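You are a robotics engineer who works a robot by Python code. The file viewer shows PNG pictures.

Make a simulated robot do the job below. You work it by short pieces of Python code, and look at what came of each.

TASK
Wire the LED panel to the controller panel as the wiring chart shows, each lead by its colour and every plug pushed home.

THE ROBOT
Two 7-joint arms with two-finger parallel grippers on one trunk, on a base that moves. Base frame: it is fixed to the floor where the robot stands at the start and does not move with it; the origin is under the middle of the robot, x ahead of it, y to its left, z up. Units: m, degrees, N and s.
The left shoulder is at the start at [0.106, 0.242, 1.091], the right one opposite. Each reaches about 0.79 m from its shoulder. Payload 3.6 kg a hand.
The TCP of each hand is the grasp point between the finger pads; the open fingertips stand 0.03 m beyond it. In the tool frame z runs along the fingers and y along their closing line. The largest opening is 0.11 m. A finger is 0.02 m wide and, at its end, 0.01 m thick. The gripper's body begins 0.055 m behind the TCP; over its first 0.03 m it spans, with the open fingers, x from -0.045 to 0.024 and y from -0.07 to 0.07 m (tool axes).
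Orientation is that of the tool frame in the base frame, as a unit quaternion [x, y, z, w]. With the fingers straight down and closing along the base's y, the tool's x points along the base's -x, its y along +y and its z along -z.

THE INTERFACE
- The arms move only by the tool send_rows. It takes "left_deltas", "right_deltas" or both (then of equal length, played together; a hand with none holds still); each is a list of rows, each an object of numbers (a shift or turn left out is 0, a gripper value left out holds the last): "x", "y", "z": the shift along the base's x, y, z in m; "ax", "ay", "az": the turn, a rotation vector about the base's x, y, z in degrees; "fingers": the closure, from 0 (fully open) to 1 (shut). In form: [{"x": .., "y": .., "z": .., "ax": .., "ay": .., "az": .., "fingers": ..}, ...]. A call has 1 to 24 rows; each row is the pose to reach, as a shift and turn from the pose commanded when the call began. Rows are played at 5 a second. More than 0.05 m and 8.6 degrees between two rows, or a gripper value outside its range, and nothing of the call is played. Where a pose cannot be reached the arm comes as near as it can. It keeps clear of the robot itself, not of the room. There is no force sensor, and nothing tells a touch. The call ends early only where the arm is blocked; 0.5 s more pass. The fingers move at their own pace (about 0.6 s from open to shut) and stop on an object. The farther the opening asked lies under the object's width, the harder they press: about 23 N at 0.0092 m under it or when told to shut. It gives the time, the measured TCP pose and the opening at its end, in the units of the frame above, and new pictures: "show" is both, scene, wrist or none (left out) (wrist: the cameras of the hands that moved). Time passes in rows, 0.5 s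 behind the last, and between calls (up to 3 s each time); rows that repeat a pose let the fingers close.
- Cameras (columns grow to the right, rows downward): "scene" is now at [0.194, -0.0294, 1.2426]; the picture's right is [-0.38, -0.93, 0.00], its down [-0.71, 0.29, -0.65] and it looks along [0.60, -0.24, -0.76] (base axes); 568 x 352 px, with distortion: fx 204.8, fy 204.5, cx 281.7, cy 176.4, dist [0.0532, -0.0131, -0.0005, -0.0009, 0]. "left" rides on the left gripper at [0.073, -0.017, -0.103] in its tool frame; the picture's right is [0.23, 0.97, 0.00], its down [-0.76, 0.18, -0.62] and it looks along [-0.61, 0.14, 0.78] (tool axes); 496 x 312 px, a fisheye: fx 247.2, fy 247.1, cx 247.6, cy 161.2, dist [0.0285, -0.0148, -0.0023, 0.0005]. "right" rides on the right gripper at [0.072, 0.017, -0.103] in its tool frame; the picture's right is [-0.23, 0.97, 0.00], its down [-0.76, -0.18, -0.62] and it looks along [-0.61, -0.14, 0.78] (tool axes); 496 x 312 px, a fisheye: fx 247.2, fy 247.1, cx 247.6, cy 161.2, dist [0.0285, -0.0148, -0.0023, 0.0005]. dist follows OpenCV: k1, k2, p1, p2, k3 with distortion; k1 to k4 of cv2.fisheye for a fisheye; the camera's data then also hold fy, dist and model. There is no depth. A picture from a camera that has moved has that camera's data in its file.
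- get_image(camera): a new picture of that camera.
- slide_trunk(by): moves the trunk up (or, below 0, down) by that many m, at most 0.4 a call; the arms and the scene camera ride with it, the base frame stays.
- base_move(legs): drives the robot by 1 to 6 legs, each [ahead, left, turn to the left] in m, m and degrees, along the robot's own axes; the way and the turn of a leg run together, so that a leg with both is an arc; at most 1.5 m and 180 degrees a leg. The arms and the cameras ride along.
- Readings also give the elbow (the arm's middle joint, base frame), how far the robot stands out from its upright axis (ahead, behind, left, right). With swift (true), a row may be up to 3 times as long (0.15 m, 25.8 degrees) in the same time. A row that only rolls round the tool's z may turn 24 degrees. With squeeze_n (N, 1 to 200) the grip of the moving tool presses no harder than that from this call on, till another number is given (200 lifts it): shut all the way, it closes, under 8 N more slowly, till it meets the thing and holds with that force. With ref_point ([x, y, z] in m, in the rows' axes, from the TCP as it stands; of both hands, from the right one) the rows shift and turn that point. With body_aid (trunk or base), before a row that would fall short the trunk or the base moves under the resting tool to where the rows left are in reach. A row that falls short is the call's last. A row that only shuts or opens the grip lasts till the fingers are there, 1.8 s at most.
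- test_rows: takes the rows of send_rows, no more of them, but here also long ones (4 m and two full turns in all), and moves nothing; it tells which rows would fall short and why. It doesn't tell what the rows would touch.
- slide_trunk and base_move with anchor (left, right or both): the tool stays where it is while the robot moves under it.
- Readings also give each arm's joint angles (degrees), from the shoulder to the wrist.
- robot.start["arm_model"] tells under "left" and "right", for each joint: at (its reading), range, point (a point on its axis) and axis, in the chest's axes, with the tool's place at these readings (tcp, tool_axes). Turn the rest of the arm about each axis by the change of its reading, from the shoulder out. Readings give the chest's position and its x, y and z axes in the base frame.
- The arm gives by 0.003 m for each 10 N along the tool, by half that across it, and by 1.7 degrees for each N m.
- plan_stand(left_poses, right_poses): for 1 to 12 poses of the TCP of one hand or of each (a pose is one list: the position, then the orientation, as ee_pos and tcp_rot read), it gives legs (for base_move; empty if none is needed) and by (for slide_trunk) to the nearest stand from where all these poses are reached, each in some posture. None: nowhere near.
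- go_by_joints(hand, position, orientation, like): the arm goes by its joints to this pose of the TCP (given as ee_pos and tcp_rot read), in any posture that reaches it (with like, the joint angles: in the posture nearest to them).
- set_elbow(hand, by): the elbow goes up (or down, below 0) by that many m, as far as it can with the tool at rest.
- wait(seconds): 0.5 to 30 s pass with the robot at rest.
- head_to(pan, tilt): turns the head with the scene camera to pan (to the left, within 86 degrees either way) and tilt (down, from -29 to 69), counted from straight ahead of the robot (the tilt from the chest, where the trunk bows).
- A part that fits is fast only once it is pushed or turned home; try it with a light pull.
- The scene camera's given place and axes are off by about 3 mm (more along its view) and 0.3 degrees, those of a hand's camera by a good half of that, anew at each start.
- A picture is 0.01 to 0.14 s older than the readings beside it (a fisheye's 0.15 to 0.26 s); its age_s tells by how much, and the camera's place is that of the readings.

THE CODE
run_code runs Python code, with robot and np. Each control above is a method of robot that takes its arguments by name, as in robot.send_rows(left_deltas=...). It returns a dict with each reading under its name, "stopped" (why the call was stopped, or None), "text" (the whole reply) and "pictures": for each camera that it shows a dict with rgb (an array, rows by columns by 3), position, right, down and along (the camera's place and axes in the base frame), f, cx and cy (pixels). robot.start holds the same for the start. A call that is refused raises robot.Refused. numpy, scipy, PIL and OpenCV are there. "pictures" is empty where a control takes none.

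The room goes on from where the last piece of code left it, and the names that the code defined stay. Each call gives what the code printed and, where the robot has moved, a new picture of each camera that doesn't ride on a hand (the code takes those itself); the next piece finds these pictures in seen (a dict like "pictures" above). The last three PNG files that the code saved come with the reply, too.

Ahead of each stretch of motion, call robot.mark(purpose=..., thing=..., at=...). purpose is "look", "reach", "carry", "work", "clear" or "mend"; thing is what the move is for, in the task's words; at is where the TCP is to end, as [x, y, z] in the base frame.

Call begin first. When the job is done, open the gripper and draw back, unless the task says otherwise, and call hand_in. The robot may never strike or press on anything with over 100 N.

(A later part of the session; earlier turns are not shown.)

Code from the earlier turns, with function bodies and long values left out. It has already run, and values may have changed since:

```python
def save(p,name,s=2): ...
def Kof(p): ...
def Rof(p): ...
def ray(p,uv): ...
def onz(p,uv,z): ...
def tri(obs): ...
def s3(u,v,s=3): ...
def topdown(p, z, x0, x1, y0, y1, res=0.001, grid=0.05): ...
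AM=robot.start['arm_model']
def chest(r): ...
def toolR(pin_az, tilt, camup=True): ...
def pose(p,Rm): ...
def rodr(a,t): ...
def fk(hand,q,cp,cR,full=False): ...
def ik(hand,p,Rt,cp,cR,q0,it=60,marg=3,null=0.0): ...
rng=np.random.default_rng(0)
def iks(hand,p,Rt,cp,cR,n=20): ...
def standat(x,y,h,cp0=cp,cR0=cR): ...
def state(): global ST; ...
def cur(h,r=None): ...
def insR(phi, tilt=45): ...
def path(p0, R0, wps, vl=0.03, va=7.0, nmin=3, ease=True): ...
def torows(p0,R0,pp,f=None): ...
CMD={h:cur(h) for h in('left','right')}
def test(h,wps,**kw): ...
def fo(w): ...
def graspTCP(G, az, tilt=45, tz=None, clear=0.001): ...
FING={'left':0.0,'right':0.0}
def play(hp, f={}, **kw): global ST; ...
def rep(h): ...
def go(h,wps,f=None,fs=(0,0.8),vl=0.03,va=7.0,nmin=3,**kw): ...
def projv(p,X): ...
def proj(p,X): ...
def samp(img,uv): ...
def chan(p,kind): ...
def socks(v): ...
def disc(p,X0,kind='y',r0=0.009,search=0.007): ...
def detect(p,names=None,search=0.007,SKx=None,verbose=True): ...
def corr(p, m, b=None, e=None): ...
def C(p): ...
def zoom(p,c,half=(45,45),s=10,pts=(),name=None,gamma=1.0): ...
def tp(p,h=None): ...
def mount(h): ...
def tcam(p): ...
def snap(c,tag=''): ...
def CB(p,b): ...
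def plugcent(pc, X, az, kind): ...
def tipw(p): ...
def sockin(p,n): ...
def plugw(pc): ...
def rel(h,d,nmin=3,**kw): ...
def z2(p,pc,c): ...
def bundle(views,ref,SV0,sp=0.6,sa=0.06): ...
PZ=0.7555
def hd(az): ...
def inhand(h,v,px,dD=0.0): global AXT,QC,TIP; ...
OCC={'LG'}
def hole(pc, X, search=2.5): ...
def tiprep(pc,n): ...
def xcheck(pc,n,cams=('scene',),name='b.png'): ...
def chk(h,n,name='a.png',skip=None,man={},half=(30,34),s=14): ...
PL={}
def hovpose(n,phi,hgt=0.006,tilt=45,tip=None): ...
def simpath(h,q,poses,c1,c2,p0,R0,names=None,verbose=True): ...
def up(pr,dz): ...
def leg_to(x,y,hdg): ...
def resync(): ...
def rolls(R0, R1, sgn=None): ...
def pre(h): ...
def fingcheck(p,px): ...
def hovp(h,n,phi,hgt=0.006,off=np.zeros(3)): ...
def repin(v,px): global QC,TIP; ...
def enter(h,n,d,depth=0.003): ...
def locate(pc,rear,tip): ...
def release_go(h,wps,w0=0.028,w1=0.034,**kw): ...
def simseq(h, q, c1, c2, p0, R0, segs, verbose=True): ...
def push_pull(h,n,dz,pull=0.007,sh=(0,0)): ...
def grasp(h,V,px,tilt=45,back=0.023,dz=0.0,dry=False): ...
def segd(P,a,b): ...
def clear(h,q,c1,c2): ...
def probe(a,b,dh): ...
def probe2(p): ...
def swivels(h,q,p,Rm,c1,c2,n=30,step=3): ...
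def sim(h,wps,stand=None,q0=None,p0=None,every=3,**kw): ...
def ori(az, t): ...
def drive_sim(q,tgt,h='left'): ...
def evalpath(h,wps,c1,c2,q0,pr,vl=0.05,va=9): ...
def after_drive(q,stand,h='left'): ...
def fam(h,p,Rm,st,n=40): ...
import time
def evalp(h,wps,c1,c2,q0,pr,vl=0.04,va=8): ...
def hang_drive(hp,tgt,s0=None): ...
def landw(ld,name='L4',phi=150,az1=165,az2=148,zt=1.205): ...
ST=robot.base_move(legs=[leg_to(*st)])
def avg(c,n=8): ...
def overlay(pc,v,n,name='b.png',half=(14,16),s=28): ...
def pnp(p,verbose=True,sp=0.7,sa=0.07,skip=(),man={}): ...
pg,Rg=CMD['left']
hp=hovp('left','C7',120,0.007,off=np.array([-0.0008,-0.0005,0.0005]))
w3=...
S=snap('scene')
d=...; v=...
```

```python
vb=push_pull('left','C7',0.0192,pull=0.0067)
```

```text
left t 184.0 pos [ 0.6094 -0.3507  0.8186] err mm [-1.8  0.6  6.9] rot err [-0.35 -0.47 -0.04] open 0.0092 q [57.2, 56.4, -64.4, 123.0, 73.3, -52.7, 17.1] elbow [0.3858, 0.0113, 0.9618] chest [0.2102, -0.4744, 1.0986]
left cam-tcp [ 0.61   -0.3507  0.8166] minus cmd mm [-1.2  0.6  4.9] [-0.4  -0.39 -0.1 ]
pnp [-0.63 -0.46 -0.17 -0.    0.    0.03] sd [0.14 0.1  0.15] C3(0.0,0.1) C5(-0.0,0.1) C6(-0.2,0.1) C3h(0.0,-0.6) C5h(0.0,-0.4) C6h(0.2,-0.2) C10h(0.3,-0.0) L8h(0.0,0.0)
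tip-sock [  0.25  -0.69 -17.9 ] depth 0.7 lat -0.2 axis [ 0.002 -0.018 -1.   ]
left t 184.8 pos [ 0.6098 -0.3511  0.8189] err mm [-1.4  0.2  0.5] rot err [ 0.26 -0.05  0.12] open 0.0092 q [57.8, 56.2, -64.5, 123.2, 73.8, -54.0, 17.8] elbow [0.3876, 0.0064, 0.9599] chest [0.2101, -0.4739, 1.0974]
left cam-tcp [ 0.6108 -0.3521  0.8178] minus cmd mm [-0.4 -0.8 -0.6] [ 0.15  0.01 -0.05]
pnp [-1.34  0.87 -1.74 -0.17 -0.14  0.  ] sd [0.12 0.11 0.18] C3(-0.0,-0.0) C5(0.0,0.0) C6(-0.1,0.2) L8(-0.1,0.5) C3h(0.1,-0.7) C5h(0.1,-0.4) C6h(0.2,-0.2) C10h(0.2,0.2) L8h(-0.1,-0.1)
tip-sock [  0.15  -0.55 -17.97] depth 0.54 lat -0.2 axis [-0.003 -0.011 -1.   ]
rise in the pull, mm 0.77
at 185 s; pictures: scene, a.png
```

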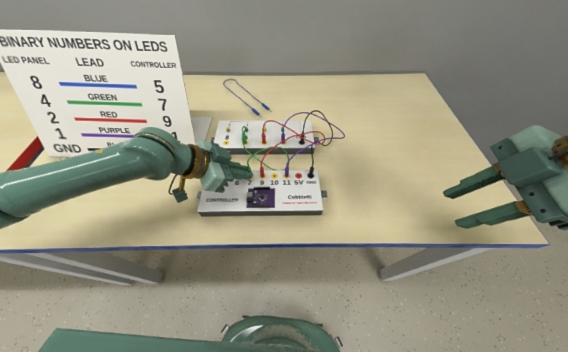

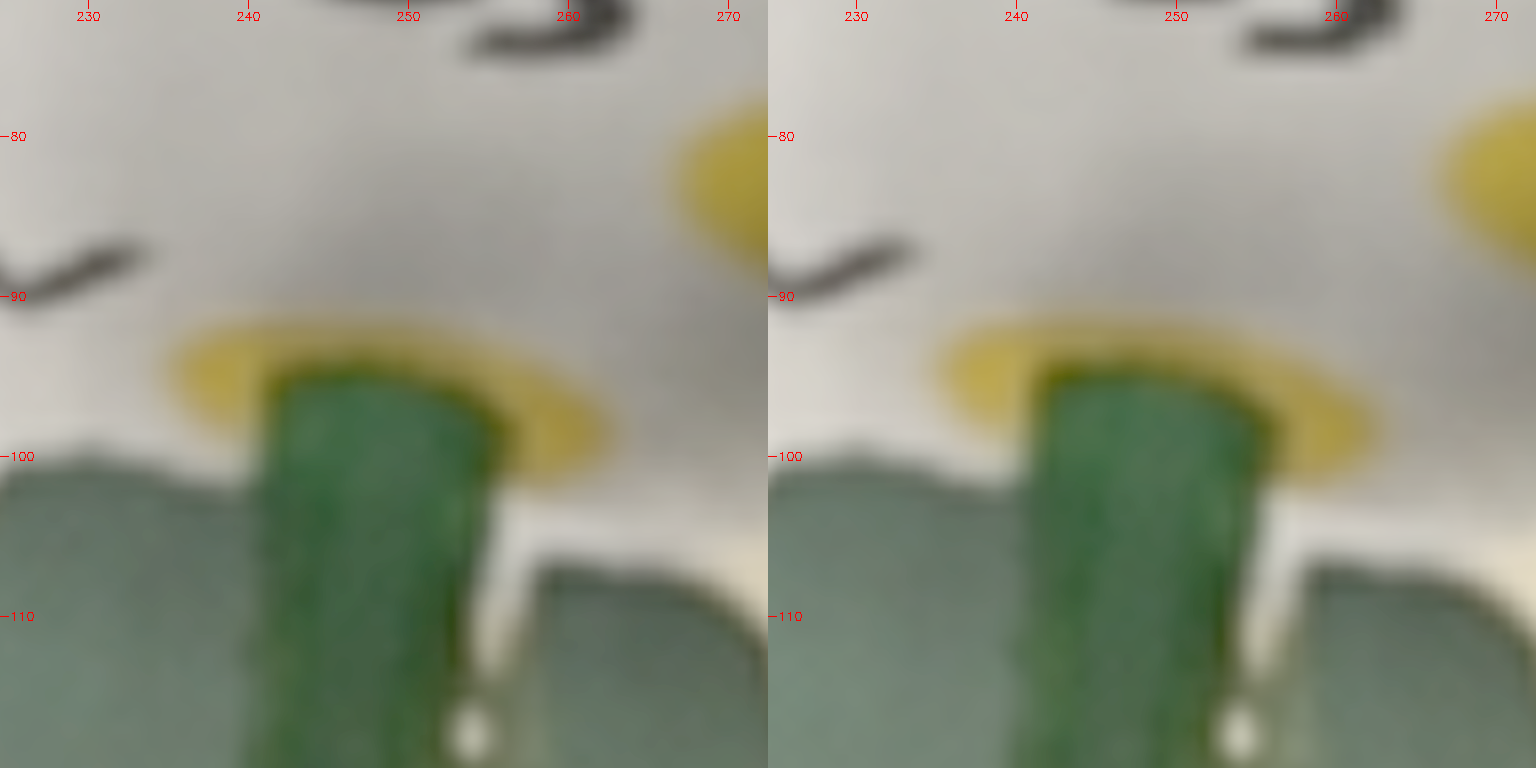

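```python
OCC.add('C7')
S=avg('scene',4); pcS=pnp(S); zoom(S,(250,100),(36,26),16,(),'a.png',0.8)
print(PL['bluA'],PL['bluB'])
for k in('bluA','bluB'):
    print(projv(pcS,np.array([np.r_[np.array(p)[:2],PZ] for p in PL[k]])).round(1))
```

```text
pnp [ 0.2  -0.09 -0.03 -0.02 -0.01 -0.01] sd [0.53 0.5  0.58] C10(-0.0,-0.0) C5V(-0.0,-0.0) L8(0.0,0.0)
(array([ 0.9176, -0.3415,  0.7555]), np.float64(-139.64808027974254)) (array([ 0.9468, -0.3733,  0.7555]), np.float64(-140.79213635692685))
Traceback (most recent call last):
  File "code121", line 5, in <module>
    print(projv(pcS,np.array([np.r_[np.array(p)[:2],PZ] for p in PL[k]])).round(1))
                                    ~~~~~~~~~~~^^^^
IndexError: too many indices for array: array is 0-dimensional, but 1 were indexed
at 185 s; pictures: a.png
```

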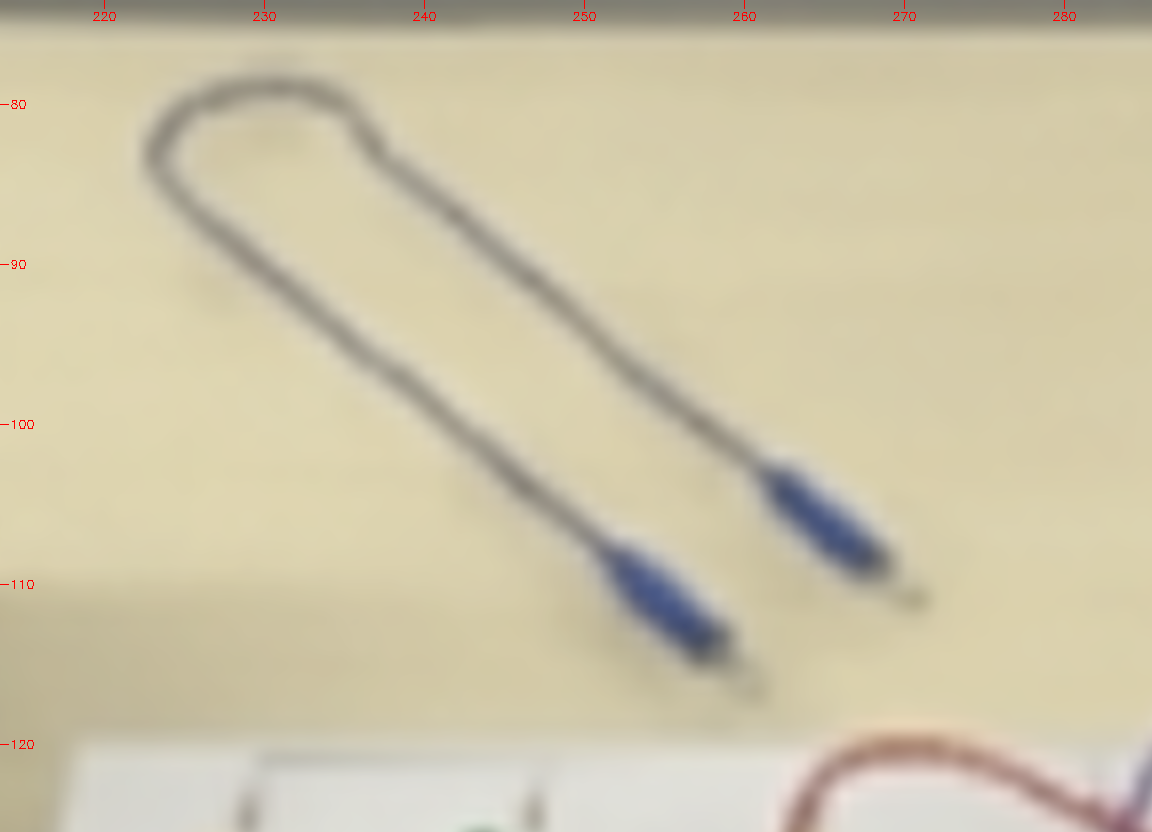

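```python
print(proj(pcS,PL['bluA'][0]),proj(pcS,PL['bluB'][0]))
GA,azA=PL['bluA']; pgA,RgA=graspTCP(GA,azA); print(pgA)
for st in [(0.32,-0.50,-25),(0.33,-0.58,-30),(0.33,-0.66,-35),(0.33,-0.52,-42)]:
    print(st); fam('left',pgA,RgA,st,50)
```

```text
[254.7036 110.73  ] [264.5064 105.8533]
[ 0.9284 -0.3324  0.7793]
(0.32, -0.5, -25)
   [  48.   44.  -13.   60.  155. -161.  137.] elb [ 0.75 -0.2   0.92] cl -0.038 marg 3
   [  56.   55.  -42.   60.  153. -132.  112.] elb [ 0.76 -0.17  0.96] cl -0.036 marg 11
   [  66.   59.  -62.   60.  157. -121.  103.] elb [ 0.76 -0.16  0.99] cl -0.039 marg 7
   [  89.    4.  103.   60.  -14. -160.   69.] elb [ 0.81 -0.41  1.01] cl 0.116 marg 4
   [  96.    6.  116.   60.  -43. -140.   52.] elb [ 0.82 -0.4   1.04] cl 0.11 marg 24
   [ 105.   13.  135.   60.  -75. -121.   43.] elb [ 0.83 -0.37  1.08] cl 0.096 marg 12
   [ 109.   53. -144.   60.  -48.   96. -167.] elb [ 0.8  -0.2   1.09] cl -0.007 marg 3
   [  56.   54.  -40.   60. -125.  133. -165.] elb [ 0.76 -0.17  0.96] cl -0.038 marg 7
   [  99.   58. -121.   60.  -65.  101. -162.] elb [ 0.79 -0.17  1.06] cl -0.029 marg 10
   [ 89.   4. 103.  60.  25. 161. 107.] elb [ 0.81 -0.41  1.  ] cl 0.116 marg 3
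   [109.  17. 144.  60.  17. 113. 148.] elb [ 0.83 -0.35  1.09] cl 0.087 marg 3
(0.33, -0.58, -30)
   [  35.   65.  -21.   60.  158. -140.  108.] elb [ 0.75 -0.22  0.97] cl -0.022 marg 6
   [  44.   71.  -40.   60.  161. -128.   98.] elb [ 0.76 -0.21  1.  ] cl -0.028 marg 3
   [ -61.  132.  -14.   60. -132. -101.   43.] elb [ 0.84 -0.32  1.12] cl 0.077 marg 5
   [  93.   21.  115.   60.  -44. -144.   44.] elb [ 0.85 -0.44  1.03] cl 0.138 marg 20
   [  99.   24.  124.   60.  -64. -132.   37.] elb [ 0.85 -0.43  1.05] cl 0.132 marg 23
   [ 104.   28.  133.   60.  -80. -122.   34.] elb [ 0.86 -0.41  1.07] cl 0.124 marg 14
   [ 110.   34.  144.   60.  -99. -112.   34.] elb [ 0.85 -0.38  1.1 ] cl 0.111 marg 3
   [  32.   58.   -4.   60. -160.  160.  164.] elb [ 0.74 -0.24  0.94] cl -0.009 marg 4
   [-61. 132. -13.  60. -15. 101. 161.] elb [ 0.84 -0.32  1.12] cl 0.075 marg 5
   [ 87.  19. 106.  60.  18. 161.  95.] elb [ 0.84 -0.45  1.  ] cl 0.141 marg 3
   [110.  34. 144.  60.   8. 112. 141.] elb [ 0.85 -0.38  1.1 ] cl 0.111 marg 3
(0.33, -0.66, -35)
   [  85.   42.  117.   44.  -39. -151.   48.] elb [ 0.85 -0.45  1.01] cl 0.141 marg 13
   [  91.   45.  125.   44.  -59. -140.   41.] elb [ 0.85 -0.44  1.03] cl 0.139 marg 22
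   [  97.   48.  135.   44.  -78. -131.   38.] elb [ 0.85 -0.43  1.05] cl 0.132 marg 12
   [ 102.   52.  144.   44.  -94. -124.   37.] elb [ 0.85 -0.42  1.06] cl 0.124 marg 3
   [ 102.   77. -144.   44.  -65.  118.  162.] elb [ 0.8  -0.32  1.06] cl 0.059 marg 3
   [ 57.  81. -76.  44. -91. 127. 164.] elb [ 0.78 -0.31  1.04] cl 0.044 marg 8
   [ 82.  41. 112.  44.  15. 161.  93.] elb [ 0.85 -0.45  1.  ] cl 0.141 marg 3
   [100.  51. 141.  44.   1. 126. 128.] elb [ 0.85 -0.42  1.06] cl 0.127 marg 6
(0.33, -0.52, -42)
   [ -37.  109.  -15.   72. -161.  -90.   52.] elb [ 0.84 -0.25  1.13] cl 0.047 marg 3
   [ -49.  123.  -26.   72. -135.  -92.   36.] elb [ 0.86 -0.31  1.14] cl 0.089 marg 17
   [  86.   25.  109.   72.  -20. -161.   51.] elb [ 0.86 -0.47  1.  ] cl 0.141 marg 3
   [ 111.   38.  134.   72.  -91. -111.   25.] elb [ 0.88 -0.41  1.1 ] cl 0.133 marg 13
   [ 119.   45.  142.   72. -109. -101.   27.] elb [ 0.88 -0.38  1.12] cl 0.119 marg 5
   [   2.   57.   26.   72.  160. -154.  127.] elb [ 0.74 -0.21  0.93] cl -0.035 marg 4
   [ -16.   77.   11.   72.  161. -115.   92.] elb [ 0.77 -0.18  1.02] cl -0.044 marg 3
   [  35.   90.  -59.   72.  -69.  100. -166.] elb [ 0.8  -0.19  1.08] cl -0.017 marg 6
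   [ 109.   90. -132.   72.  -70.  101. -166.] elb [ 0.8  -0.19  1.07] cl -0.018 marg 6
   [-44. 118. -22.  72. -18.  90. 169.] elb [ 0.86 -0.29  1.14] cl 0.074 marg 3
   [ 87.  25. 110.  72.  19. 156.  93.] elb [ 0.87 -0.47  1.  ] cl 0.141 marg 8
   [ 94.  28. 118.  72.  24. 139. 108.] elb [ 0.87 -0.46  1.03] cl 0.141 marg 25
   [113.  40. 136.  72.  15. 108. 136.] elb [ 0.88 -0.4   1.11] cl 0.129 marg 11
   [ -40.   89.   18.   72.  -71.  101. -165.] elb [ 0.79 -0.19  1.07] cl -0.021 marg 7
at 185 s; pictures: none, as the robot has not moved
```

```python
GB,azB=PL['bluB']; pgB,RgB=graspTCP(GB,azB)
print(CMD['right'], ST['right_joint angles'], AM['right']['range'])
TIP=np.array([0.0215,-0.0015,0.054])
for st in [(0.32,-0.33,40),(0.33,-0.42,45)]:
    a,b=standat(*st); print(st,'S',fk('right',np.zeros(7),a,b,True)[2][1].round(3))
    print(' A'); fam('right',pgA,RgA,st,30)
    print(' B'); fam('right',pgB,RgB,st,30)
    print(' L8 -25'); fam('right',*hovp('right','L8',-25),st,40)
```

```text
(array([ 0.4848, -0.7478,  0.9502]), array([[-0.028 , -0.9996,  0.0075],
       [-0.937 ,  0.0288,  0.3481],
       [-0.3482,  0.0027, -0.9374]])) [66.5, 79.6, -41.6, 136.2, 138.1, -103.7, -2.2] [[-66.0, 170.0], [-23.0, 147.0], [-147.0, 147.0], [2.0, 144.0], [-164.0, 164.0], [-164.0, 164.0], [-172.0, 172.0]]
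(0.32, -0.33, 40) S [ 0.557 -0.447  1.091]
 A
   [  92.   45. -106.   62.  159. -138.   69.] elb [ 0.86 -0.45  1.03] cl 0.141 marg 5
   [  84.   46.  -89.   62.  161. -152.   81.] elb [ 0.86 -0.46  1.01] cl 0.141 marg 3
   [  76.  -12.   74.   62.  -32. -153.   11.] elb [ 0.74 -0.24  0.95] cl -0.008 marg 11
   [ 107.   -2.  141.   62. -122. -103.   -1.] elb [ 0.8  -0.25  1.09] cl 0.014 marg 6
   [  89.   45.  -99.   62. -135.  144.  140.] elb [ 0.86 -0.45  1.02] cl 0.141 marg 20
   [ 74. -12.  71.  62.  18. 158.  58.] elb [ 0.74 -0.24  0.95] cl -0.005 marg 6
   [103.  -7. 129.  62.   3. 108. 107.] elb [ 0.79 -0.23  1.07] cl -0.006 marg 16
 B
   [  97.   44. -118.   54.  161. -133.   56.] elb [ 0.87 -0.45  1.05] cl 0.165 marg 3
   [  81.   46.  -84.   54.  161. -160.   80.] elb [ 0.86 -0.46  1.  ] cl 0.174 marg 3
   [ 105.    5.  141.   54. -122. -107.    0.] elb [ 0.82 -0.28  1.08] cl 0.045 marg 6
   [ 79.  -5.  78.  54.  22. 147.  68.] elb [ 0.78 -0.26  0.96] cl 0.017 marg 17
   [ 93.  -4. 109.  54.  12. 122.  92.] elb [ 0.79 -0.26  1.02] cl 0.01 marg 19
   [106.   6. 144.  54. -13. 106. 115.] elb [ 0.83 -0.29  1.08] cl 0.051 marg 3
 L8 -25
   [  28.   66.  -24.  119.  142. -103.  -47.] elb [ 0.78 -0.62  0.97] cl 0.043 marg 22
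   [ 130.   72. -144.  119.  153.  -65.  -81.] elb [ 0.83 -0.6   1.12] cl 0.043 marg 3
   [ 112.   76. -122.  119.  149.  -72.  -73.] elb [ 0.82 -0.61  1.09] cl 0.043 marg 15
   [ -33.  142.   -3.  119. -160.  -50. -132.] elb [ 0.83 -0.47  1.24] cl 0.043 marg 4
   [-40. 115.  22. 119. 160. -59. -91.] elb [ 0.84 -0.58  1.15] cl 0.043 marg 4
   [  20.   45.   -2.  119. -133.  138.   54.] elb [ 0.74 -0.58  0.87] cl 0.043 marg 25
   [  21.   54.   -9.  119. -118.  122.   63.] elb [ 0.76 -0.61  0.91] cl 0.043 marg 25
   [ 126.   73. -139.  119.  -65.   67.   64.] elb [ 0.83 -0.6   1.11] cl 0.043 marg 8
   [ 77.  78. -83. 119. -81.  80.  69.] elb [ 0.81 -0.62  1.05] cl 0.043 marg 25
   [-33. 144.  -4. 119.  -2.  51.  17.] elb [ 0.83 -0.46  1.24] cl 0.043 marg 3
   [129. -13. 142. 119.  38.  97. -47.] elb [ 0.75 -0.22  1.2 ] cl 0.043 marg 5
   [  20.   39.    2.  119. -147.  151.   45.] elb [ 0.73 -0.56  0.85] cl 0.043 marg 13
   [-41. 114.  23. 119. -53.  60.  58.] elb [ 0.83 -0.58  1.15] cl 0.043 marg 25
   [-34. 126.   9. 119. -33.  52.  45.] elb [ 0.84 -0.54  1.19] cl 0.043 marg 21
(0.33, -0.42, 45) S [ 0.576 -0.516  1.091]
 A
   [ 100.   -8.  125.   55.  -95. -119.    8.] elb [ 0.78 -0.28  1.05] cl 0.025 marg 15
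   [ 107.   31. -144.   56.  -81.  117.  152.] elb [ 0.87 -0.42  1.08] cl 0.134 marg 3
   [  81.   40.  -81.   56. -157.  161.  131.] elb [ 0.87 -0.47  0.99] cl 0.141 marg 3
   [  87.   40.  -94.   55. -136.  147.  142.] elb [ 0.88 -0.47  1.01] cl 0.141 marg 17
   [ 87. -13.  96.  56.  16. 139.  86.] elb [ 0.76 -0.28  1.  ] cl 0.022 marg 10
   [104.  -5. 137.  56.  -3. 113. 115.] elb [ 0.79 -0.29  1.07] cl 0.036 marg 10
 B
   [  85.   -6.   91.   50.  -50. -143.   15.] elb [ 0.78 -0.3   0.99] cl 0.054 marg 17
   [  81.   -5.   80.   50.  -31. -155.   23.] elb [ 0.78 -0.31  0.97] cl 0.059 marg 9
   [  93.   -5.  109.   50.  -75. -130.    9.] elb [ 0.79 -0.3   1.02] cl 0.051 marg 18
   [ 105.   34. -144.   50.  -85.  121.  144.] elb [ 0.88 -0.44  1.07] cl 0.164 marg 3
   [  93.   41. -110.   50. -121.  139.  140.] elb [ 0.88 -0.47  1.03] cl 0.177 marg 25
   [  85.   42.  -91.   50. -144.  152.  131.] elb [ 0.88 -0.48  1.01] cl 0.177 marg 12
   [100.  -1. 128.  50.   0. 119. 107.] elb [ 0.81 -0.31  1.05] cl 0.06 marg 19
   [105.   5. 144.  50. -12. 113. 117.] elb [ 0.82 -0.33  1.07] cl 0.078 marg 3
 L8 -25
   [ 41.  61. -36. 117. 136. -96. -41.] elb [ 0.83 -0.64  0.95] cl 0.043 marg 27
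   [ 113.   68. -124.  117.  148.  -61.  -71.] elb [ 0.87 -0.61  1.1 ] cl 0.043 marg 16
   [ -37.  144.    6.  117. -157.  -45. -128.] elb [ 0.86 -0.49  1.23] cl 0.043 marg 3
   [  26.   29.   -1.  117. -161.  158.   46.] elb [ 0.74 -0.56  0.83] cl 0.043 marg 3
   [  37.   58.  -30.  117. -106.  101.   80.] elb [ 0.82 -0.63  0.94] cl 0.043 marg 27
   [ 128.   61. -144.  117.  -51.   53.   69.] elb [ 0.88 -0.59  1.14] cl 0.043 marg 3
   [ 45.  63. -41. 117. -99.  92.  81.] elb [ 0.84 -0.64  0.97] cl 0.043 marg 27
   [ 105.   69. -114.  117.  -69.   64.   78.] elb [ 0.87 -0.62  1.08] cl 0.043 marg 27
   [ 69.  70. -72. 117. -85.  78.  82.] elb [ 0.86 -0.64  1.02] cl 0.043 marg 27
   [ 89.  71. -95. 117. -77.  70.  80.] elb [ 0.87 -0.63  1.06] cl 0.043 marg 27
   [128. -20. 143. 117.  44. 103. -42.] elb [ 0.71 -0.25  1.19] cl 0.043 marg 3
   [-63. 113.  51. 117. -62.  59.  75.] elb [ 0.87 -0.61  1.11] cl 0.043 marg 3
   [-37. 142.   7. 117.  -4.  45.  32.] elb [ 0.86 -0.5   1.22] cl 0.043 marg 5
at 185 s; pictures: none, as the robot has not moved
```

```python
qr=np.array(ST['right_joint angles']); aR,bR=chest(ST); s0=ST['robot x, y, heading']
def tost(p,Rm,s_from,s_to):
    Rz=rodr([0,0,1],np.radians(s_to[2]-s_from[2])); return np.array([s_to[0],s_to[1],0])+Rz@(p-[s_from[0],s_from[1],0]),Rz@Rm
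import io,contextlib
def rollw(pa,Ra,pb,Rb,sgn,lift=0.08,n=5,side=np.zeros(3)):
    with contextlib.redirect_stdout(io.StringIO()): f=rolls(Ra,Rb,sgn)
    return [(pa+(pb-pa)*s+(np.array([0,0,lift])+side)*np.sin(np.pi*s),f(s)) for s in np.linspace(0,1,n+1)[1:]]
def seqR(st,phi=-25,sgn=-1,verbose=False):
    a,b=standat(*st); pr=tost(*CMD['right'],s0,st); out=[]
    h8=hovp('right','L8',phi); h8h=hovp('right','L8',phi,-0.02); bk=(h8h[0]-h8[1][:,2]*0.04,h8[1])
    segs=[('toA',[(pgA+[0,0,0.22],RgA)]),('A',[(pgA+[0,0,0.045],RgA),(pgA,RgA)]),
          ('L8',[(pgA+[0,0,0.06],RgA)]+rollw(pgA+[0,0,0.06],RgA,h8[0]+[0,0,0.05],h8[1],sgn,0.05)+[h8,h8h]),
          ('B',[bk]+rollw(bk[0],bk[1],pgB+[0,0,0.045],RgB,-sgn,0.07)+[(pgB,RgB)])]
    q=qr
    for nm,w in segs:
        me,mc,mm,q,mj=evalp('right',w,a,b,q,pr); pr=w[-1]; out.append((nm,me,mc,mm,mj,q))
        if verbose: print(nm,round(me,4),round(mc,3),round(mm),round(mj),q.round(0))
        if me>0.004: return None,out
    return min(o[3] for o in out),out
for st in [(0.31,-0.28,35),(0.31,-0.24,30),(0.31,-0.30,45)]:
    for sg in(1,-1):
        print(st,sg); seqR(st,-25,sg,True)
```

```text
(0.31, -0.28, 35) 1
toA 0.0153 0 0 33 [ 151.   49. -146.  101.  163. -115.   36.]
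(0.31, -0.28, 35) -1
toA 0.0153 0 0 33 [ 151.   49. -146.  101.  163. -115.   36.]
(0.31, -0.24, 30) 1
toA 0.0128 0 0 29 [ 150.   46. -146.   99.  163. -114.   32.]
(0.31, -0.24, 30) -1
toA 0.0128 0 0 29 [ 150.   46. -146.   99.  163. -114.   32.]
(0.31, -0.3, 45) 1
toA 0.0102 0 0 30 [ 157.   63. -146.  108.  163. -123.   43.]
(0.31, -0.3, 45) -1
toA 0.0102 0 0 30 [ 157.   63. -146.  108.  163. -123.   43.]
at 185 s; pictures: none, as the robot has not moved
```

```python
def seqR(st,phi=-25,sgn=1,tr=(-140,0,0.0,0.0),verbose=False):
    a,b=standat(*st); pr=tost(*CMD['right'],s0,st); out=[]
    h8=hovp('right','L8',phi); h8h=hovp('right','L8',phi,-0.02); bk=(h8h[0]-h8[1][:,2]*0.04,h8[1])
    segs=[('toA',[(pgA+[tr[2],tr[3],0.2],ori(tr[0],tr[1]))]),('A',[(pgA+[0,0,0.045],RgA),(pgA,RgA)]),
          ('L8',rollw(pgA,RgA,h8[0]+[0,0,0.05],h8[1],sgn,0.07)+[h8,h8h]),
          ('B',[bk]+rollw(bk[0],bk[1],pgB+[0,0,0.045],RgB,-sgn,0.06)+[(pgB,RgB)])]
    q=qr
    for nm,w in segs:
        me,mc,mm,q,mj=evalp('right',w,a,b,q,pr); pr=w[-1]; out.append((nm,me,mc,mm,mj,q))
        if verbose: print(nm,round(me,4),round(mc,3),round(mm),round(mj),q.round(0))
        if me>0.004: return None,out
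    return min(o[3] for o in out),out
for st in [(0.31,-0.28,35),(0.31,-0.22,30),(0.31,-0.25,45)]:
    for sg in(1,-1):
        print(st,sg); seqR(st,-25,sg,(-150,0,0,-0.03),True)
```

```text
(0.31, -0.28, 35) 1
toA 0.0 0.093 9 7 [  88.   75.  -57.  107.  144. -139.   89.]
A 0.0069 0 0 25 [ 105.   44. -119.   65.  163. -136.   63.]
(0.31, -0.28, 35) -1
toA 0.0 0.093 9 7 [  88.   75.  -57.  107.  144. -139.   89.]
A 0.0069 0 0 25 [ 105.   44. -119.   65.  163. -136.   63.]
(0.31, -0.22, 30) 1
toA 0.0 0.093 10 8 [  88.   75.  -56.  105.  144. -139.   82.]
A 0.0007 0.118 1 25 [  95.   41. -113.   58.  156. -137.   57.]
L8 0.0129 0 0 13 [ 105.   55. -110.   80.  163. -136.  123.]
(0.31, -0.22, 30) -1
toA 0.0 0.093 10 8 [  88.   75.  -56.  105.  144. -139.   82.]
A 0.0007 0.118 1 25 [  95.   41. -113.   58.  156. -137.   57.]
L8 0.0075 0 0 11 [ 113.   53. -122.   82.  163. -127.   29.]
(0.31, -0.25, 45) 1
toA 0.0 0.093 8 5 [  52.  110.  -36.  113.  139. -105.   59.]
A 0.0072 0 0 28 [  53.   78.  -40.   94.  163. -163.   96.]
(0.31, -0.25, 45) -1
toA 0.0 0.093 8 5 [  52.  110.  -36.  113.  139. -105.   59.]
A 0.0072 0 0 28 [  53.   78.  -40.   94.  163. -163.   96.]
at 185 s; pictures: none, as the robot has not moved
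```

```python
def seqR(st,phi=-25,sgn=-1,tr=(-140,0,0.0,0.0),verbose=False,up=0.045,mid=(0.05,-0.03)):
    a,b=standat(*st); pr=tost(*CMD['right'],s0,st); out=[]
    h8=hovp('right','L8',phi); h8h=hovp('right','L8',phi,-0.02); bk=(h8h[0]-h8[1][:,2]*0.04,h8[1])
    m1=(pgA+[-0.02,0,0.075],ori(azA,20)); 
    segs=[('toA',[(pgA+[tr[2],tr[3],0.2],ori(tr[0],tr[1]))]),('A',[(pgA+[0,0,0.1],ori(azA,28)),(pgA+[0,0,up],RgA),(pgA,RgA)]),
          ('L8',[m1]+rollw(*m1,h8[0]+[0,0,0.05],h8[1],sgn,0.04)+[h8,h8h]),
          ('B',[bk]+rollw(bk[0],bk[1],pgB+[0,0,0.1],ori(azB,25),-sgn,0.04)+[(pgB+[0,0,up],RgB),(pgB,RgB)])]
    q=qr
    for nm,w in segs:
        me,mc,mm,q,mj=evalp('right',w,a,b,q,pr); pr=w[-1]; out.append((nm,me,mc,mm,mj,q))
        if verbose: print(nm,round(me,4),round(mc,3),round(mm),round(mj),q.round(0))
        if me>0.004: return None,out
    return min(o[3] for o in out),out
t0=time.time(); res=[]; fails={}
while time.time()-t0<55:
    y=rng.uniform(-0.4,-0.15); st=(0.424-0.0675*y-rng.uniform(0.11,0.15),y,rng.uniform(20,70)); tr=(rng.uniform(-170,-130),rng.uniform(-10,15),0,rng.uniform(-0.06,0)); sg=rng.choice([-1,1]); phi=rng.uniform(-32,-20)
    m,out=seqR(st,phi,sg,tr)
    if m is None: fails[out[-1][0]]=fails.get(out[-1][0],0)+1
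    else: res.append((m,st,phi,sg,tr,out))
print(len(res),fails); res.sort(key=lambda r:-r[0])
for r in res[:15]: print(round(r[0]),np.round(r[1],2),round(r[2]),r[3],np.round(r[4],2),[(o[0],round(o[2],2),round(o[3]),round(o[4])) for o in r[5]],r[5][1][5].round(0),r[5][2][5].round(0))
```

```text
206 {'L8': 306, 'A': 446, 'toA': 5, 'B': 1}
6 [ 0.33 -0.28 58.78] -29 -1 [-136.24   -0.09    0.     -0.01] [('toA', np.float64(0.07), 6, 6), ('A', np.float64(0.08), 8, 18), ('L8', np.float64(0.04), 6, 36), ('B', np.float64(0.07), 6, 17)] [   9.   81.  -17.   87.  151. -143.   74.] [  87.  120. -112.  128.  145.  -70.  -90.]
6 [ 0.33 -0.31 63.58] -30 -1 [-135.35   14.12    0.     -0.06] [('toA', np.float64(0.11), 6, 6), ('A', np.float64(0.08), 9, 12), ('L8', np.float64(0.04), 7, 21), ('B', np.float64(0.08), 6, 14)] [  14.   88.  -32.   85.  149. -127.   61.] [  93.  124. -116.  128.  144.  -71.  -87.]
5 [ 0.33 -0.32 62.42] -26 -1 [-132.2    13.43    0.     -0.03] [('toA', np.float64(0.09), 7, 6), ('A', np.float64(0.08), 6, 16), ('L8', np.float64(0.03), 6, 25), ('B', np.float64(0.07), 5, 19)] [  17.   82.  -27.   84.  151. -139.   72.] [  84.  117. -110.  127.  146.  -68.  -90.]
5 [ 0.32 -0.34 64.89] -31 -1 [-143.75   12.07    0.     -0.03] [('toA', np.float64(0.09), 7, 5), ('A', np.float64(0.08), 6, 15), ('L8', np.float64(0.04), 6, 24), ('B', np.float64(0.08), 5, 17)] [  16.   84.  -28.   81.  151. -135.   67.] [  90.  121. -114.  127.  146.  -67.  -87.]
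5 [ 0.33 -0.34 65.66] -20 -1 [-136.37    7.25    0.     -0.01] [('toA', np.float64(0.08), 6, 6), ('A', np.float64(0.08), 8, 12), ('L8', np.float64(0.02), 5, 20), ('B', np.float64(0.06), 5, 14)] [  16.   88.  -33.   85.  150. -126.   62.] [  87.  117. -111.  126.  146.  -72.  -90.]
5 [ 0.31 -0.31 63.07] -31 -1 [-144.02   14.41    0.     -0.04] [('toA', np.float64(0.1), 7, 6), ('A', np.float64(0.08), 8, 13), ('L8', np.float64(0.04), 5, 22), ('B', np.float64(0.08), 5, 16)] [  17.   86.  -32.   82.  149. -132.   62.] [  92.  123. -115.  125.  146.  -73.  -88.]
5 [ 0.32 -0.38 69.25] -30 -1 [-160.36    8.57    0.     -0.01] [('toA', np.float64(0.08), 7, 5), ('A', np.float64(0.08), 5, 13), ('L8', np.float64(0.04), 7, 20), ('B', np.float64(0.07), 5, 15)] [  18.   85.  -33.   81.  152. -131.   67.] [  91.  120. -114.  128.  144.  -64.  -84.]
4 [ 0.32 -0.3  61.79] -26 -1 [-161.13    1.94    0.     -0.03] [('toA', np.float64(0.1), 6, 6), ('A', np.float64(0.08), 7, 17), ('L8', np.float64(0.03), 5, 38), ('B', np.float64(0.07), 4, 18)] [   9.   81.  -18.   83.  151. -141.   71.] [  84.  118. -110.  125.  148.  -71.  -92.]
4 [ 0.33 -0.21 57.4 ] -31 -1 [-155.53    7.54    0.     -0.  ] [('toA', np.float64(0.08), 6, 6), ('A', np.float64(0.08), 14, 10), ('L8', np.float64(0.04), 4, 16), ('B', np.float64(0.08), 6, 12)] [  19.   93.  -43.   86.  144. -119.   49.] [  98.  131. -118.  124.  147.  -88.  -89.]
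4 [ 0.32 -0.33 69.49] -23 -1 [-163.02   12.85    0.     -0.04] [('toA', np.float64(0.11), 5, 6), ('A', np.float64(0.08), 8, 8), ('L8', np.float64(0.03), 5, 13), ('B', np.float64(0.06), 4, 10)] [  21.   96.  -51.   83.  150. -112.   47.] [ 101.  130. -119.  124.  146.  -84.  -85.]
4 [ 0.32 -0.33 64.25] -21 -1 [-154.65    4.68    0.     -0.02] [('toA', np.float64(0.09), 6, 6), ('A', np.float64(0.08), 7, 14), ('L8', np.float64(0.02), 4, 25), ('B', np.float64(0.06), 4, 15)] [  13.   85.  -27.   83.  150. -132.   65.] [  84.  116. -108.  125.  148.  -72.  -92.]
4 [ 0.32 -0.22 56.25] -32 -1 [-158.87   13.44    0.     -0.06] [('toA', np.float64(0.12), 6, 7), ('A', np.float64(0.08), 13, 12), ('L8', np.float64(0.04), 4, 21), ('B', np.float64(0.08), 5, 15)] [  14.   89.  -32.   85.  145. -127.   55.] [  93.  127. -116.  124.  147.  -82.  -92.]
4 [ 0.32 -0.35 67.1 ] -27 -1 [-130.94   -7.71    0.     -0.03] [('toA', np.float64(0.1), 4, 8), ('A', np.float64(0.08), 6, 12), ('L8', np.float64(0.03), 5, 28), ('B', np.float64(0.07), 4, 14)] [  -0.   85.  -14.   81.  151. -132.   65.] [  89.  121. -113.  126.  147.  -69.  -89.]
4 [ 0.33 -0.24 59.12] -20 -1 [-140.91    9.02    0.     -0.02] [('toA', np.float64(0.08), 6, 6), ('A', np.float64(0.08), 13, 10), ('L8', np.float64(0.02), 4, 16), ('B', np.float64(0.06), 5, 12)] [  18.   92.  -42.   87.  145. -120.   51.] [  92.  123. -115.  124.  147.  -86.  -93.]
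4 [ 0.33 -0.3  68.84] -28 -1 [-167.18   13.5     0.     -0.02] [('toA', np.float64(0.1), 4, 6), ('A', np.float64(0.08), 9, 7), ('L8', np.float64(0.03), 4, 11), ('B', np.float64(0.07), 6, 9)] [  26.   99.  -59.   87.  149. -107.   43.] [ 107.  140. -121.  127.  143.  -90.  -80.]
at 185 s; pictures: none, as the robot has not moved
```

```python
stB=(0.322,-0.285,63); phi=-28
for stx in [(0.322,-0.285,63),(0.32,-0.25,62),(0.325,-0.31,66)]:
    print(stx); seqR(stx,phi,-1,(-140,12,0,-0.04),True)
T=(pgA+[0,-0.04,0.2],ori(-140,12)); T0=tost(*T,stB,s0); print('transit now',T0[0])
qT=sim('right',[T0],every=4)
drive_sim(qT,stB,'right')
h8=hovp('right','L8',phi); m1=(pgA+[-0.02,0,0.075],ori(azA,20))
for p_,R_ in rollw(*m1,h8[0]+[0,0,0.05],h8[1],-1,0.04): print(p_.round(3),'pin',(R_@[.707,0,.707]).round(2),'tip',(p_+R_@TIP).round(3),'cam',(p_+R_@[.072,.017,-.103]).round(3))
p0,R0=CMD['left']; pk=tost(np.array([0.39,0.27,0.95]),ori(95,-22),(0,0,0),s0)
wl=[(p0-R0[:,2]*0.035,R0),pk]; qL=sim('left',wl); drive_sim(qL,stB,'left')
```

```text
(0.322, -0.285, 63)
toA 0.0 0.099 6 7 [ 51. 137. -61. 112. 149. -94.  30.]
A 0.0001 0.083 10 10 [  17.   91.  -40.   85.  148. -121.   53.]
L8 0.0001 0.034 5 17 [  96.  127. -117.  126.  145.  -80.  -87.]
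B 0.0003 0.072 5 12 [  11.   92.  -36.   76.  148. -121.   45.]
(0.32, -0.25, 62)
toA 0.0 0.099 6 7 [ 52. 138. -65. 111. 148. -93.  24.]
A 0.0001 0.083 12 9 [  19.   95.  -47.   85.  146. -115.   46.]
L8 0.0 0.034 4 15 [ 100.  132. -119.  124.  146.  -88.  -88.]
B 0.0001 0.072 5 11 [  16.   94.  -45.   75.  147. -116.   38.]
(0.325, -0.31, 66)
toA 0.0 0.099 6 7 [ 51. 138. -63. 113. 149. -92.  31.]
A 0.0001 0.083 9 9 [  19.   93.  -44.   85.  149. -116.   52.]
L8 0.0 0.034 6 15 [  99.  129. -119.  127.  144.  -79.  -84.]
B 0.0002 0.072 6 11 [  14.   94.  -43.   77.  150. -116.   43.]
transit now [ 0.305  -1.0559  0.9793]
3 0.0 [ 64.  97. -42. 138. 140. -97.   3.] elb [ 0.22 -1.03  1.12] wr [ 0.45 -0.86  1.14] tcp [ 0.45 -0.8   0.96] cl 0.646
7 0.0 [ 64. 116. -48. 136. 143. -92.   8.] elb [ 0.14 -1.    1.18] wr [ 0.41 -0.91  1.15] tcp [ 0.41 -0.87  0.96] cl 0.721
11 0.0 [ 61. 128. -54. 130. 145. -92.  16.] elb [ 0.1  -0.97  1.22] wr [ 0.38 -0.97  1.16] tcp [ 0.37 -0.95  0.97] cl 0.721
15 0.0 [ 55. 135. -59. 120. 147. -93.  25.] elb [ 0.09 -0.95  1.26] wr [ 0.35 -1.04  1.16] tcp [ 0.33 -1.02  0.98] cl 0.721
18 0.0001 [ 51. 137. -62. 112. 149. -93.  30.] elb [ 0.1  -0.95  1.27] wr [ 0.34 -1.07  1.17] tcp [ 0.3  -1.06  0.98] cl 0.721
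min clear 0.589 max err 0.0001
[ 0.178 -0.454] 11 [ 0.49 -0.98  0.98] [ 0.26 -0.92  1.27] 0.619 gap 0.276
[ 0.228 -0.425] 24 [ 0.65 -0.87  0.98] [ 0.42 -0.86  1.27] 0.512 gap 0.225
[ 0.27  -0.386] 37 [ 0.78 -0.73  0.98] [ 0.55 -0.77  1.27] 0.403 gap 0.18
[ 0.302 -0.338] 50 [ 0.87 -0.56  0.98] [ 0.66 -0.65  1.27] 0.259 gap 0.145
[ 0.322 -0.285] 63 [ 0.93 -0.37  0.98] [ 0.74 -0.51  1.27] 0.098 gap 0.121
[ 0.878 -0.325  0.885] pin [-0.54 -0.7  -0.47] tip [ 0.851 -0.35   0.84 ] cam [ 0.87  -0.368  1.004]
[ 0.847 -0.317  0.907] pin [-0.36 -0.7  -0.61] tip [ 0.823 -0.339  0.859] cam [ 0.871 -0.388  1.01 ]
[ 0.817 -0.31   0.915] pin [-0.2  -0.58 -0.79] tip [ 0.795 -0.323  0.862] cam [ 0.871 -0.395  0.991]
[ 0.786 -0.302  0.908] pin [-0.07 -0.34 -0.94] tip [ 0.766 -0.304  0.853] cam [ 0.867 -0.388  0.955]
[ 0.755 -0.295  0.892] pin [ 0.  0. -1.] tip [ 0.736 -0.283  0.838] cam [ 0.857 -0.368  0.914]
2 0.0 [ 62.  65. -63. 129.  86. -57.  13.] elb [0.37 0.04 1.  ] wr [ 0.53 -0.2   1.  ] tcp [ 0.59 -0.32  0.86] cl 0.106
5 0.0 [ 73.  73. -62. 131. 113. -75.   1.] elb [0.35 0.06 1.05] wr [ 0.53 -0.17  1.07] tcp [ 0.56 -0.27  0.9 ] cl 0.141
8 0.0 [ 81.  79. -60. 132. 133. -95.  -4.] elb [0.33 0.07 1.07] wr [ 0.52 -0.14  1.12] tcp [ 0.53 -0.22  0.95] cl 0.181
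9 0.0002 [ 82.  80. -60. 132. 135. -97.  -4.] elb [0.32 0.07 1.08] wr [ 0.52 -0.14  1.13] tcp [ 0.52 -0.21  0.95] cl 0.186
min clear 0.091 max err 0.0002
[ 0.178 -0.454] 11 [ 0.51 -0.11  0.95] [0.25 0.12 1.08] 0.201 gap 0.276
[ 0.228 -0.425] 24 [ 0.47 -0.02  0.95] [0.17 0.15 1.08] 0.24 gap 0.225
[ 0.27  -0.386] 37 [0.42 0.07 0.95] [0.09 0.16 1.08] 0.296 gap 0.18
[ 0.302 -0.338] 50 [0.35 0.13 0.95] [0.   0.15 1.08] 0.358 gap 0.145
[ 0.322 -0.285] 63 [0.26 0.19 0.95] [-0.08  0.13  1.08] 0.433 gap 0.121
at 185 s; pictures: none, as the robot has not moved
```

```python
pl=path(*CMD['left'],wl,vl=0.02); prr=path(*CMD['right'],[T0],vl=0.035,va=7.5); print(len(pl),len(prr))
r=robot.test_rows(left_deltas=torows(*CMD['left'],pl+[pl[-1]]*(max(0,len(prr)-len(pl)))),right_deltas=torows(*CMD['right'],prr+[prr[-1]]*(max(0,len(pl)-len(prr))))); print(r['text'])
if 'every row' in r['text']:
    robot.mark(purpose="clear",thing="green plug in controller socket 7",at=[float(x) for x in pk[0]])
    play({'left':[CMD['left']]+pl,'right':[CMD['right']]+prr},{'left':[fo(0.028)]*5+[fo(0.034)],'right':[FING['right']]*3+[fo(0.034)]})
    S=avg('scene',4); zoom(S,(270,150),(90,60),9,(),'a.png',0.9); L=snap('left'); save(L,'b.png',3)
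```

```text
13 18
every row is in reach
left t 189.3 pos [ 0.5216 -0.2116  0.9504] err mm [0.4 0.1 0.4] rot err [-0.11  0.07 -0.03] open 0.0343 q [81.4, 80.1, -58.1, 132.1, 135.7, -97.6, -4.0] elbow [0.3235, 0.067, 1.075] chest [0.2115, -0.4738, 1.0969]
right t 189.3 pos [ 0.3048 -1.0572  0.9784] err mm [-0.2 -1.3 -0.9] rot err [ 0.1   0.08 -0.01] open 0.034 q [51.0, 136.8, -61.9, 112.2, 148.9, -93.7, 29.6] elbow [0.1008, -0.9473, 1.2686] chest [0.2115, -0.4738, 1.0969]
left cam-tcp [ 0.5222 -0.2112  0.9506] minus cmd mm [1.  0.5 0.6] [-0.15  0.19  0.02]
at 189 s; pictures: scene, a.png, b.png
```

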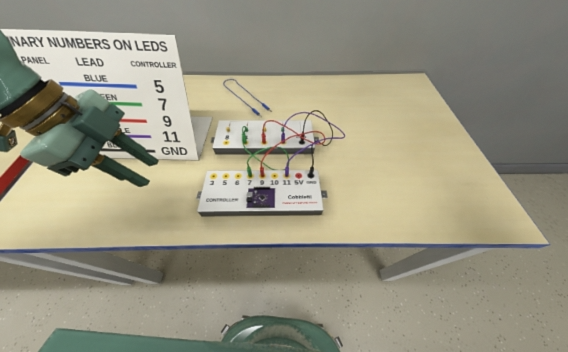

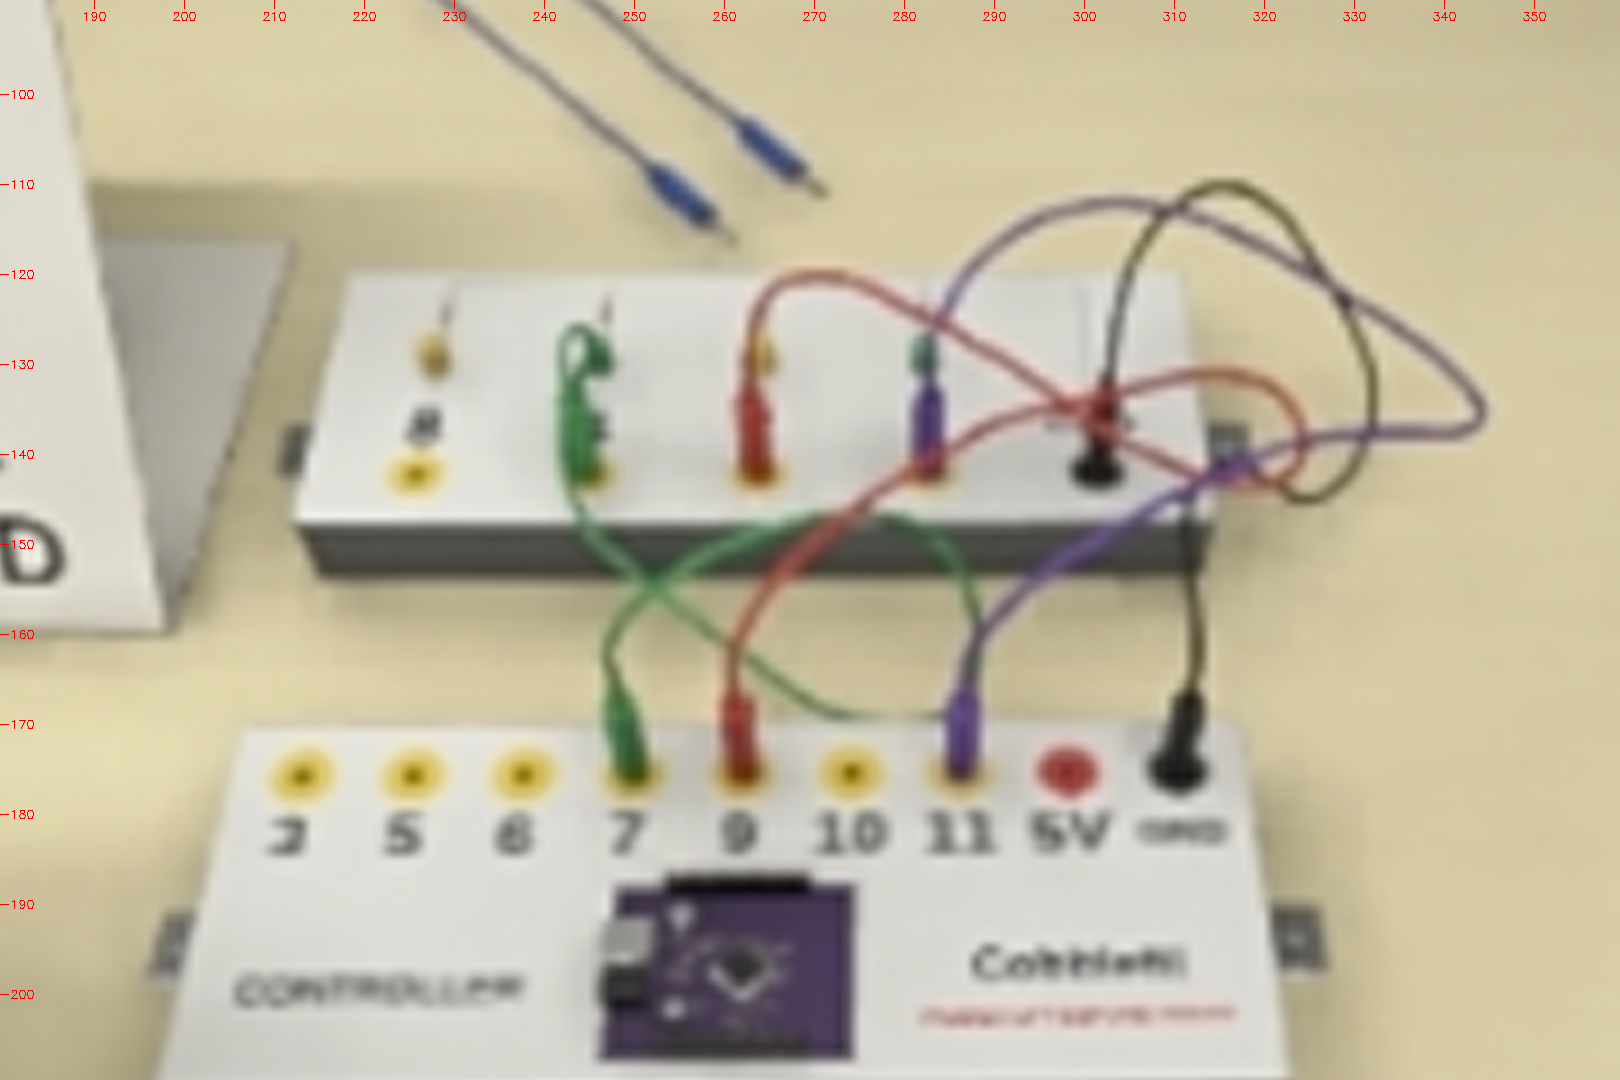

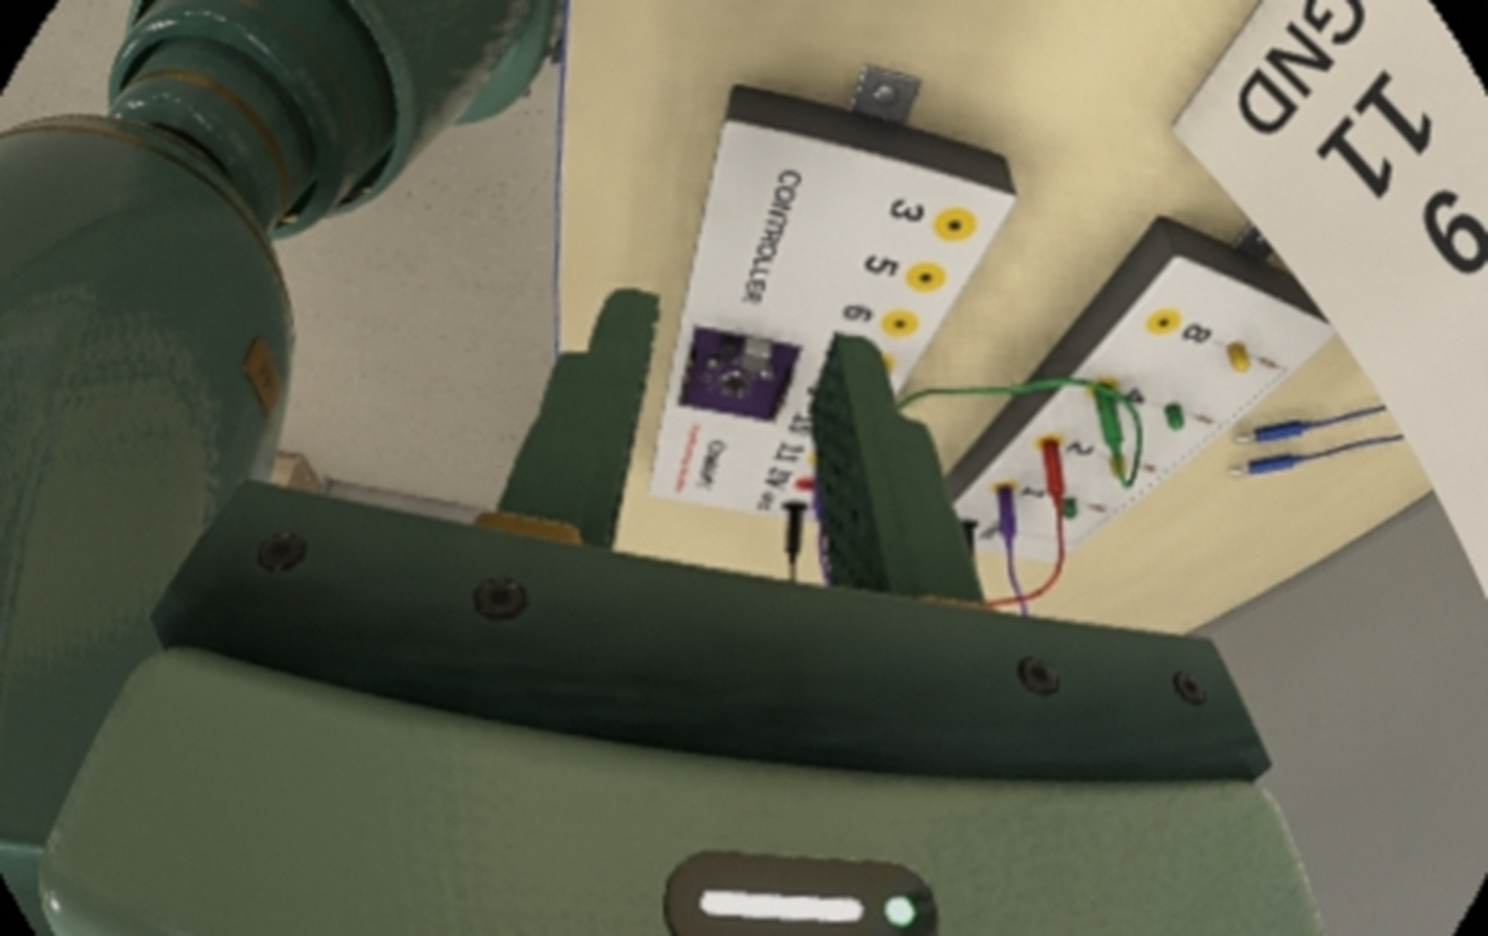

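```python
robot.mark(purpose="reach",thing="first plug of the blue lead",at=[float(x) for x in pgA])
ST=robot.base_move(legs=[leg_to(*stB)]); print(ST['stopped'],ST['robot x, y, heading'],ST['right_ee_pos'],ST['right_joint angles']); resync()
wA=[(pgA+[0,0,0.1],ori(azA,28)),(pgA+[0,0,0.045],RgA)]
qA=sim('right',wA+[(pgA,RgA)]); test('right',wA+[(pgA,RgA)])
Rr=snap('right'); save(Rr,'a.png',3)
```

```text
None [0.3152, -0.2859, 64.0] [0.9254, -0.3612, 0.9792] [50.9, 136.8, -61.8, 112.3, 148.8, -93.7, 29.6]
2 0.0 [ 42. 126. -60. 109. 147. -94.  35.] elb [ 0.79 -0.47  1.24] wr [ 0.98 -0.3   1.1 ] tcp [ 0.93 -0.34  0.92] cl 0.069
5 0.0 [  28.  110.  -53.   97.  150. -105.   43.] elb [ 0.85 -0.43  1.18] wr [ 1.01 -0.26  1.01] tcp [ 0.93 -0.33  0.85] cl 0.1
8 0.0 [  20.   95.  -45.   85.  149. -118.   50.] elb [ 0.87 -0.41  1.1 ] wr [ 1.03 -0.25  0.92] tcp [ 0.93 -0.33  0.79] cl 0.128
9 0.0002 [  20.   93.  -46.   84.  148. -117.   50.] elb [ 0.87 -0.41  1.09] wr [ 1.03 -0.25  0.91] tcp [ 0.93 -0.33  0.78] cl 0.129
min clear 0.069 max err 0.0002
10 rows: every row is in reach
right cam-tcp [ 0.9265 -0.3604  0.9792] minus cmd mm [0.6 0.4 0. ] [ 0.1  -0.03 -0.  ]
at 193 s; pictures: scene, a.png
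```

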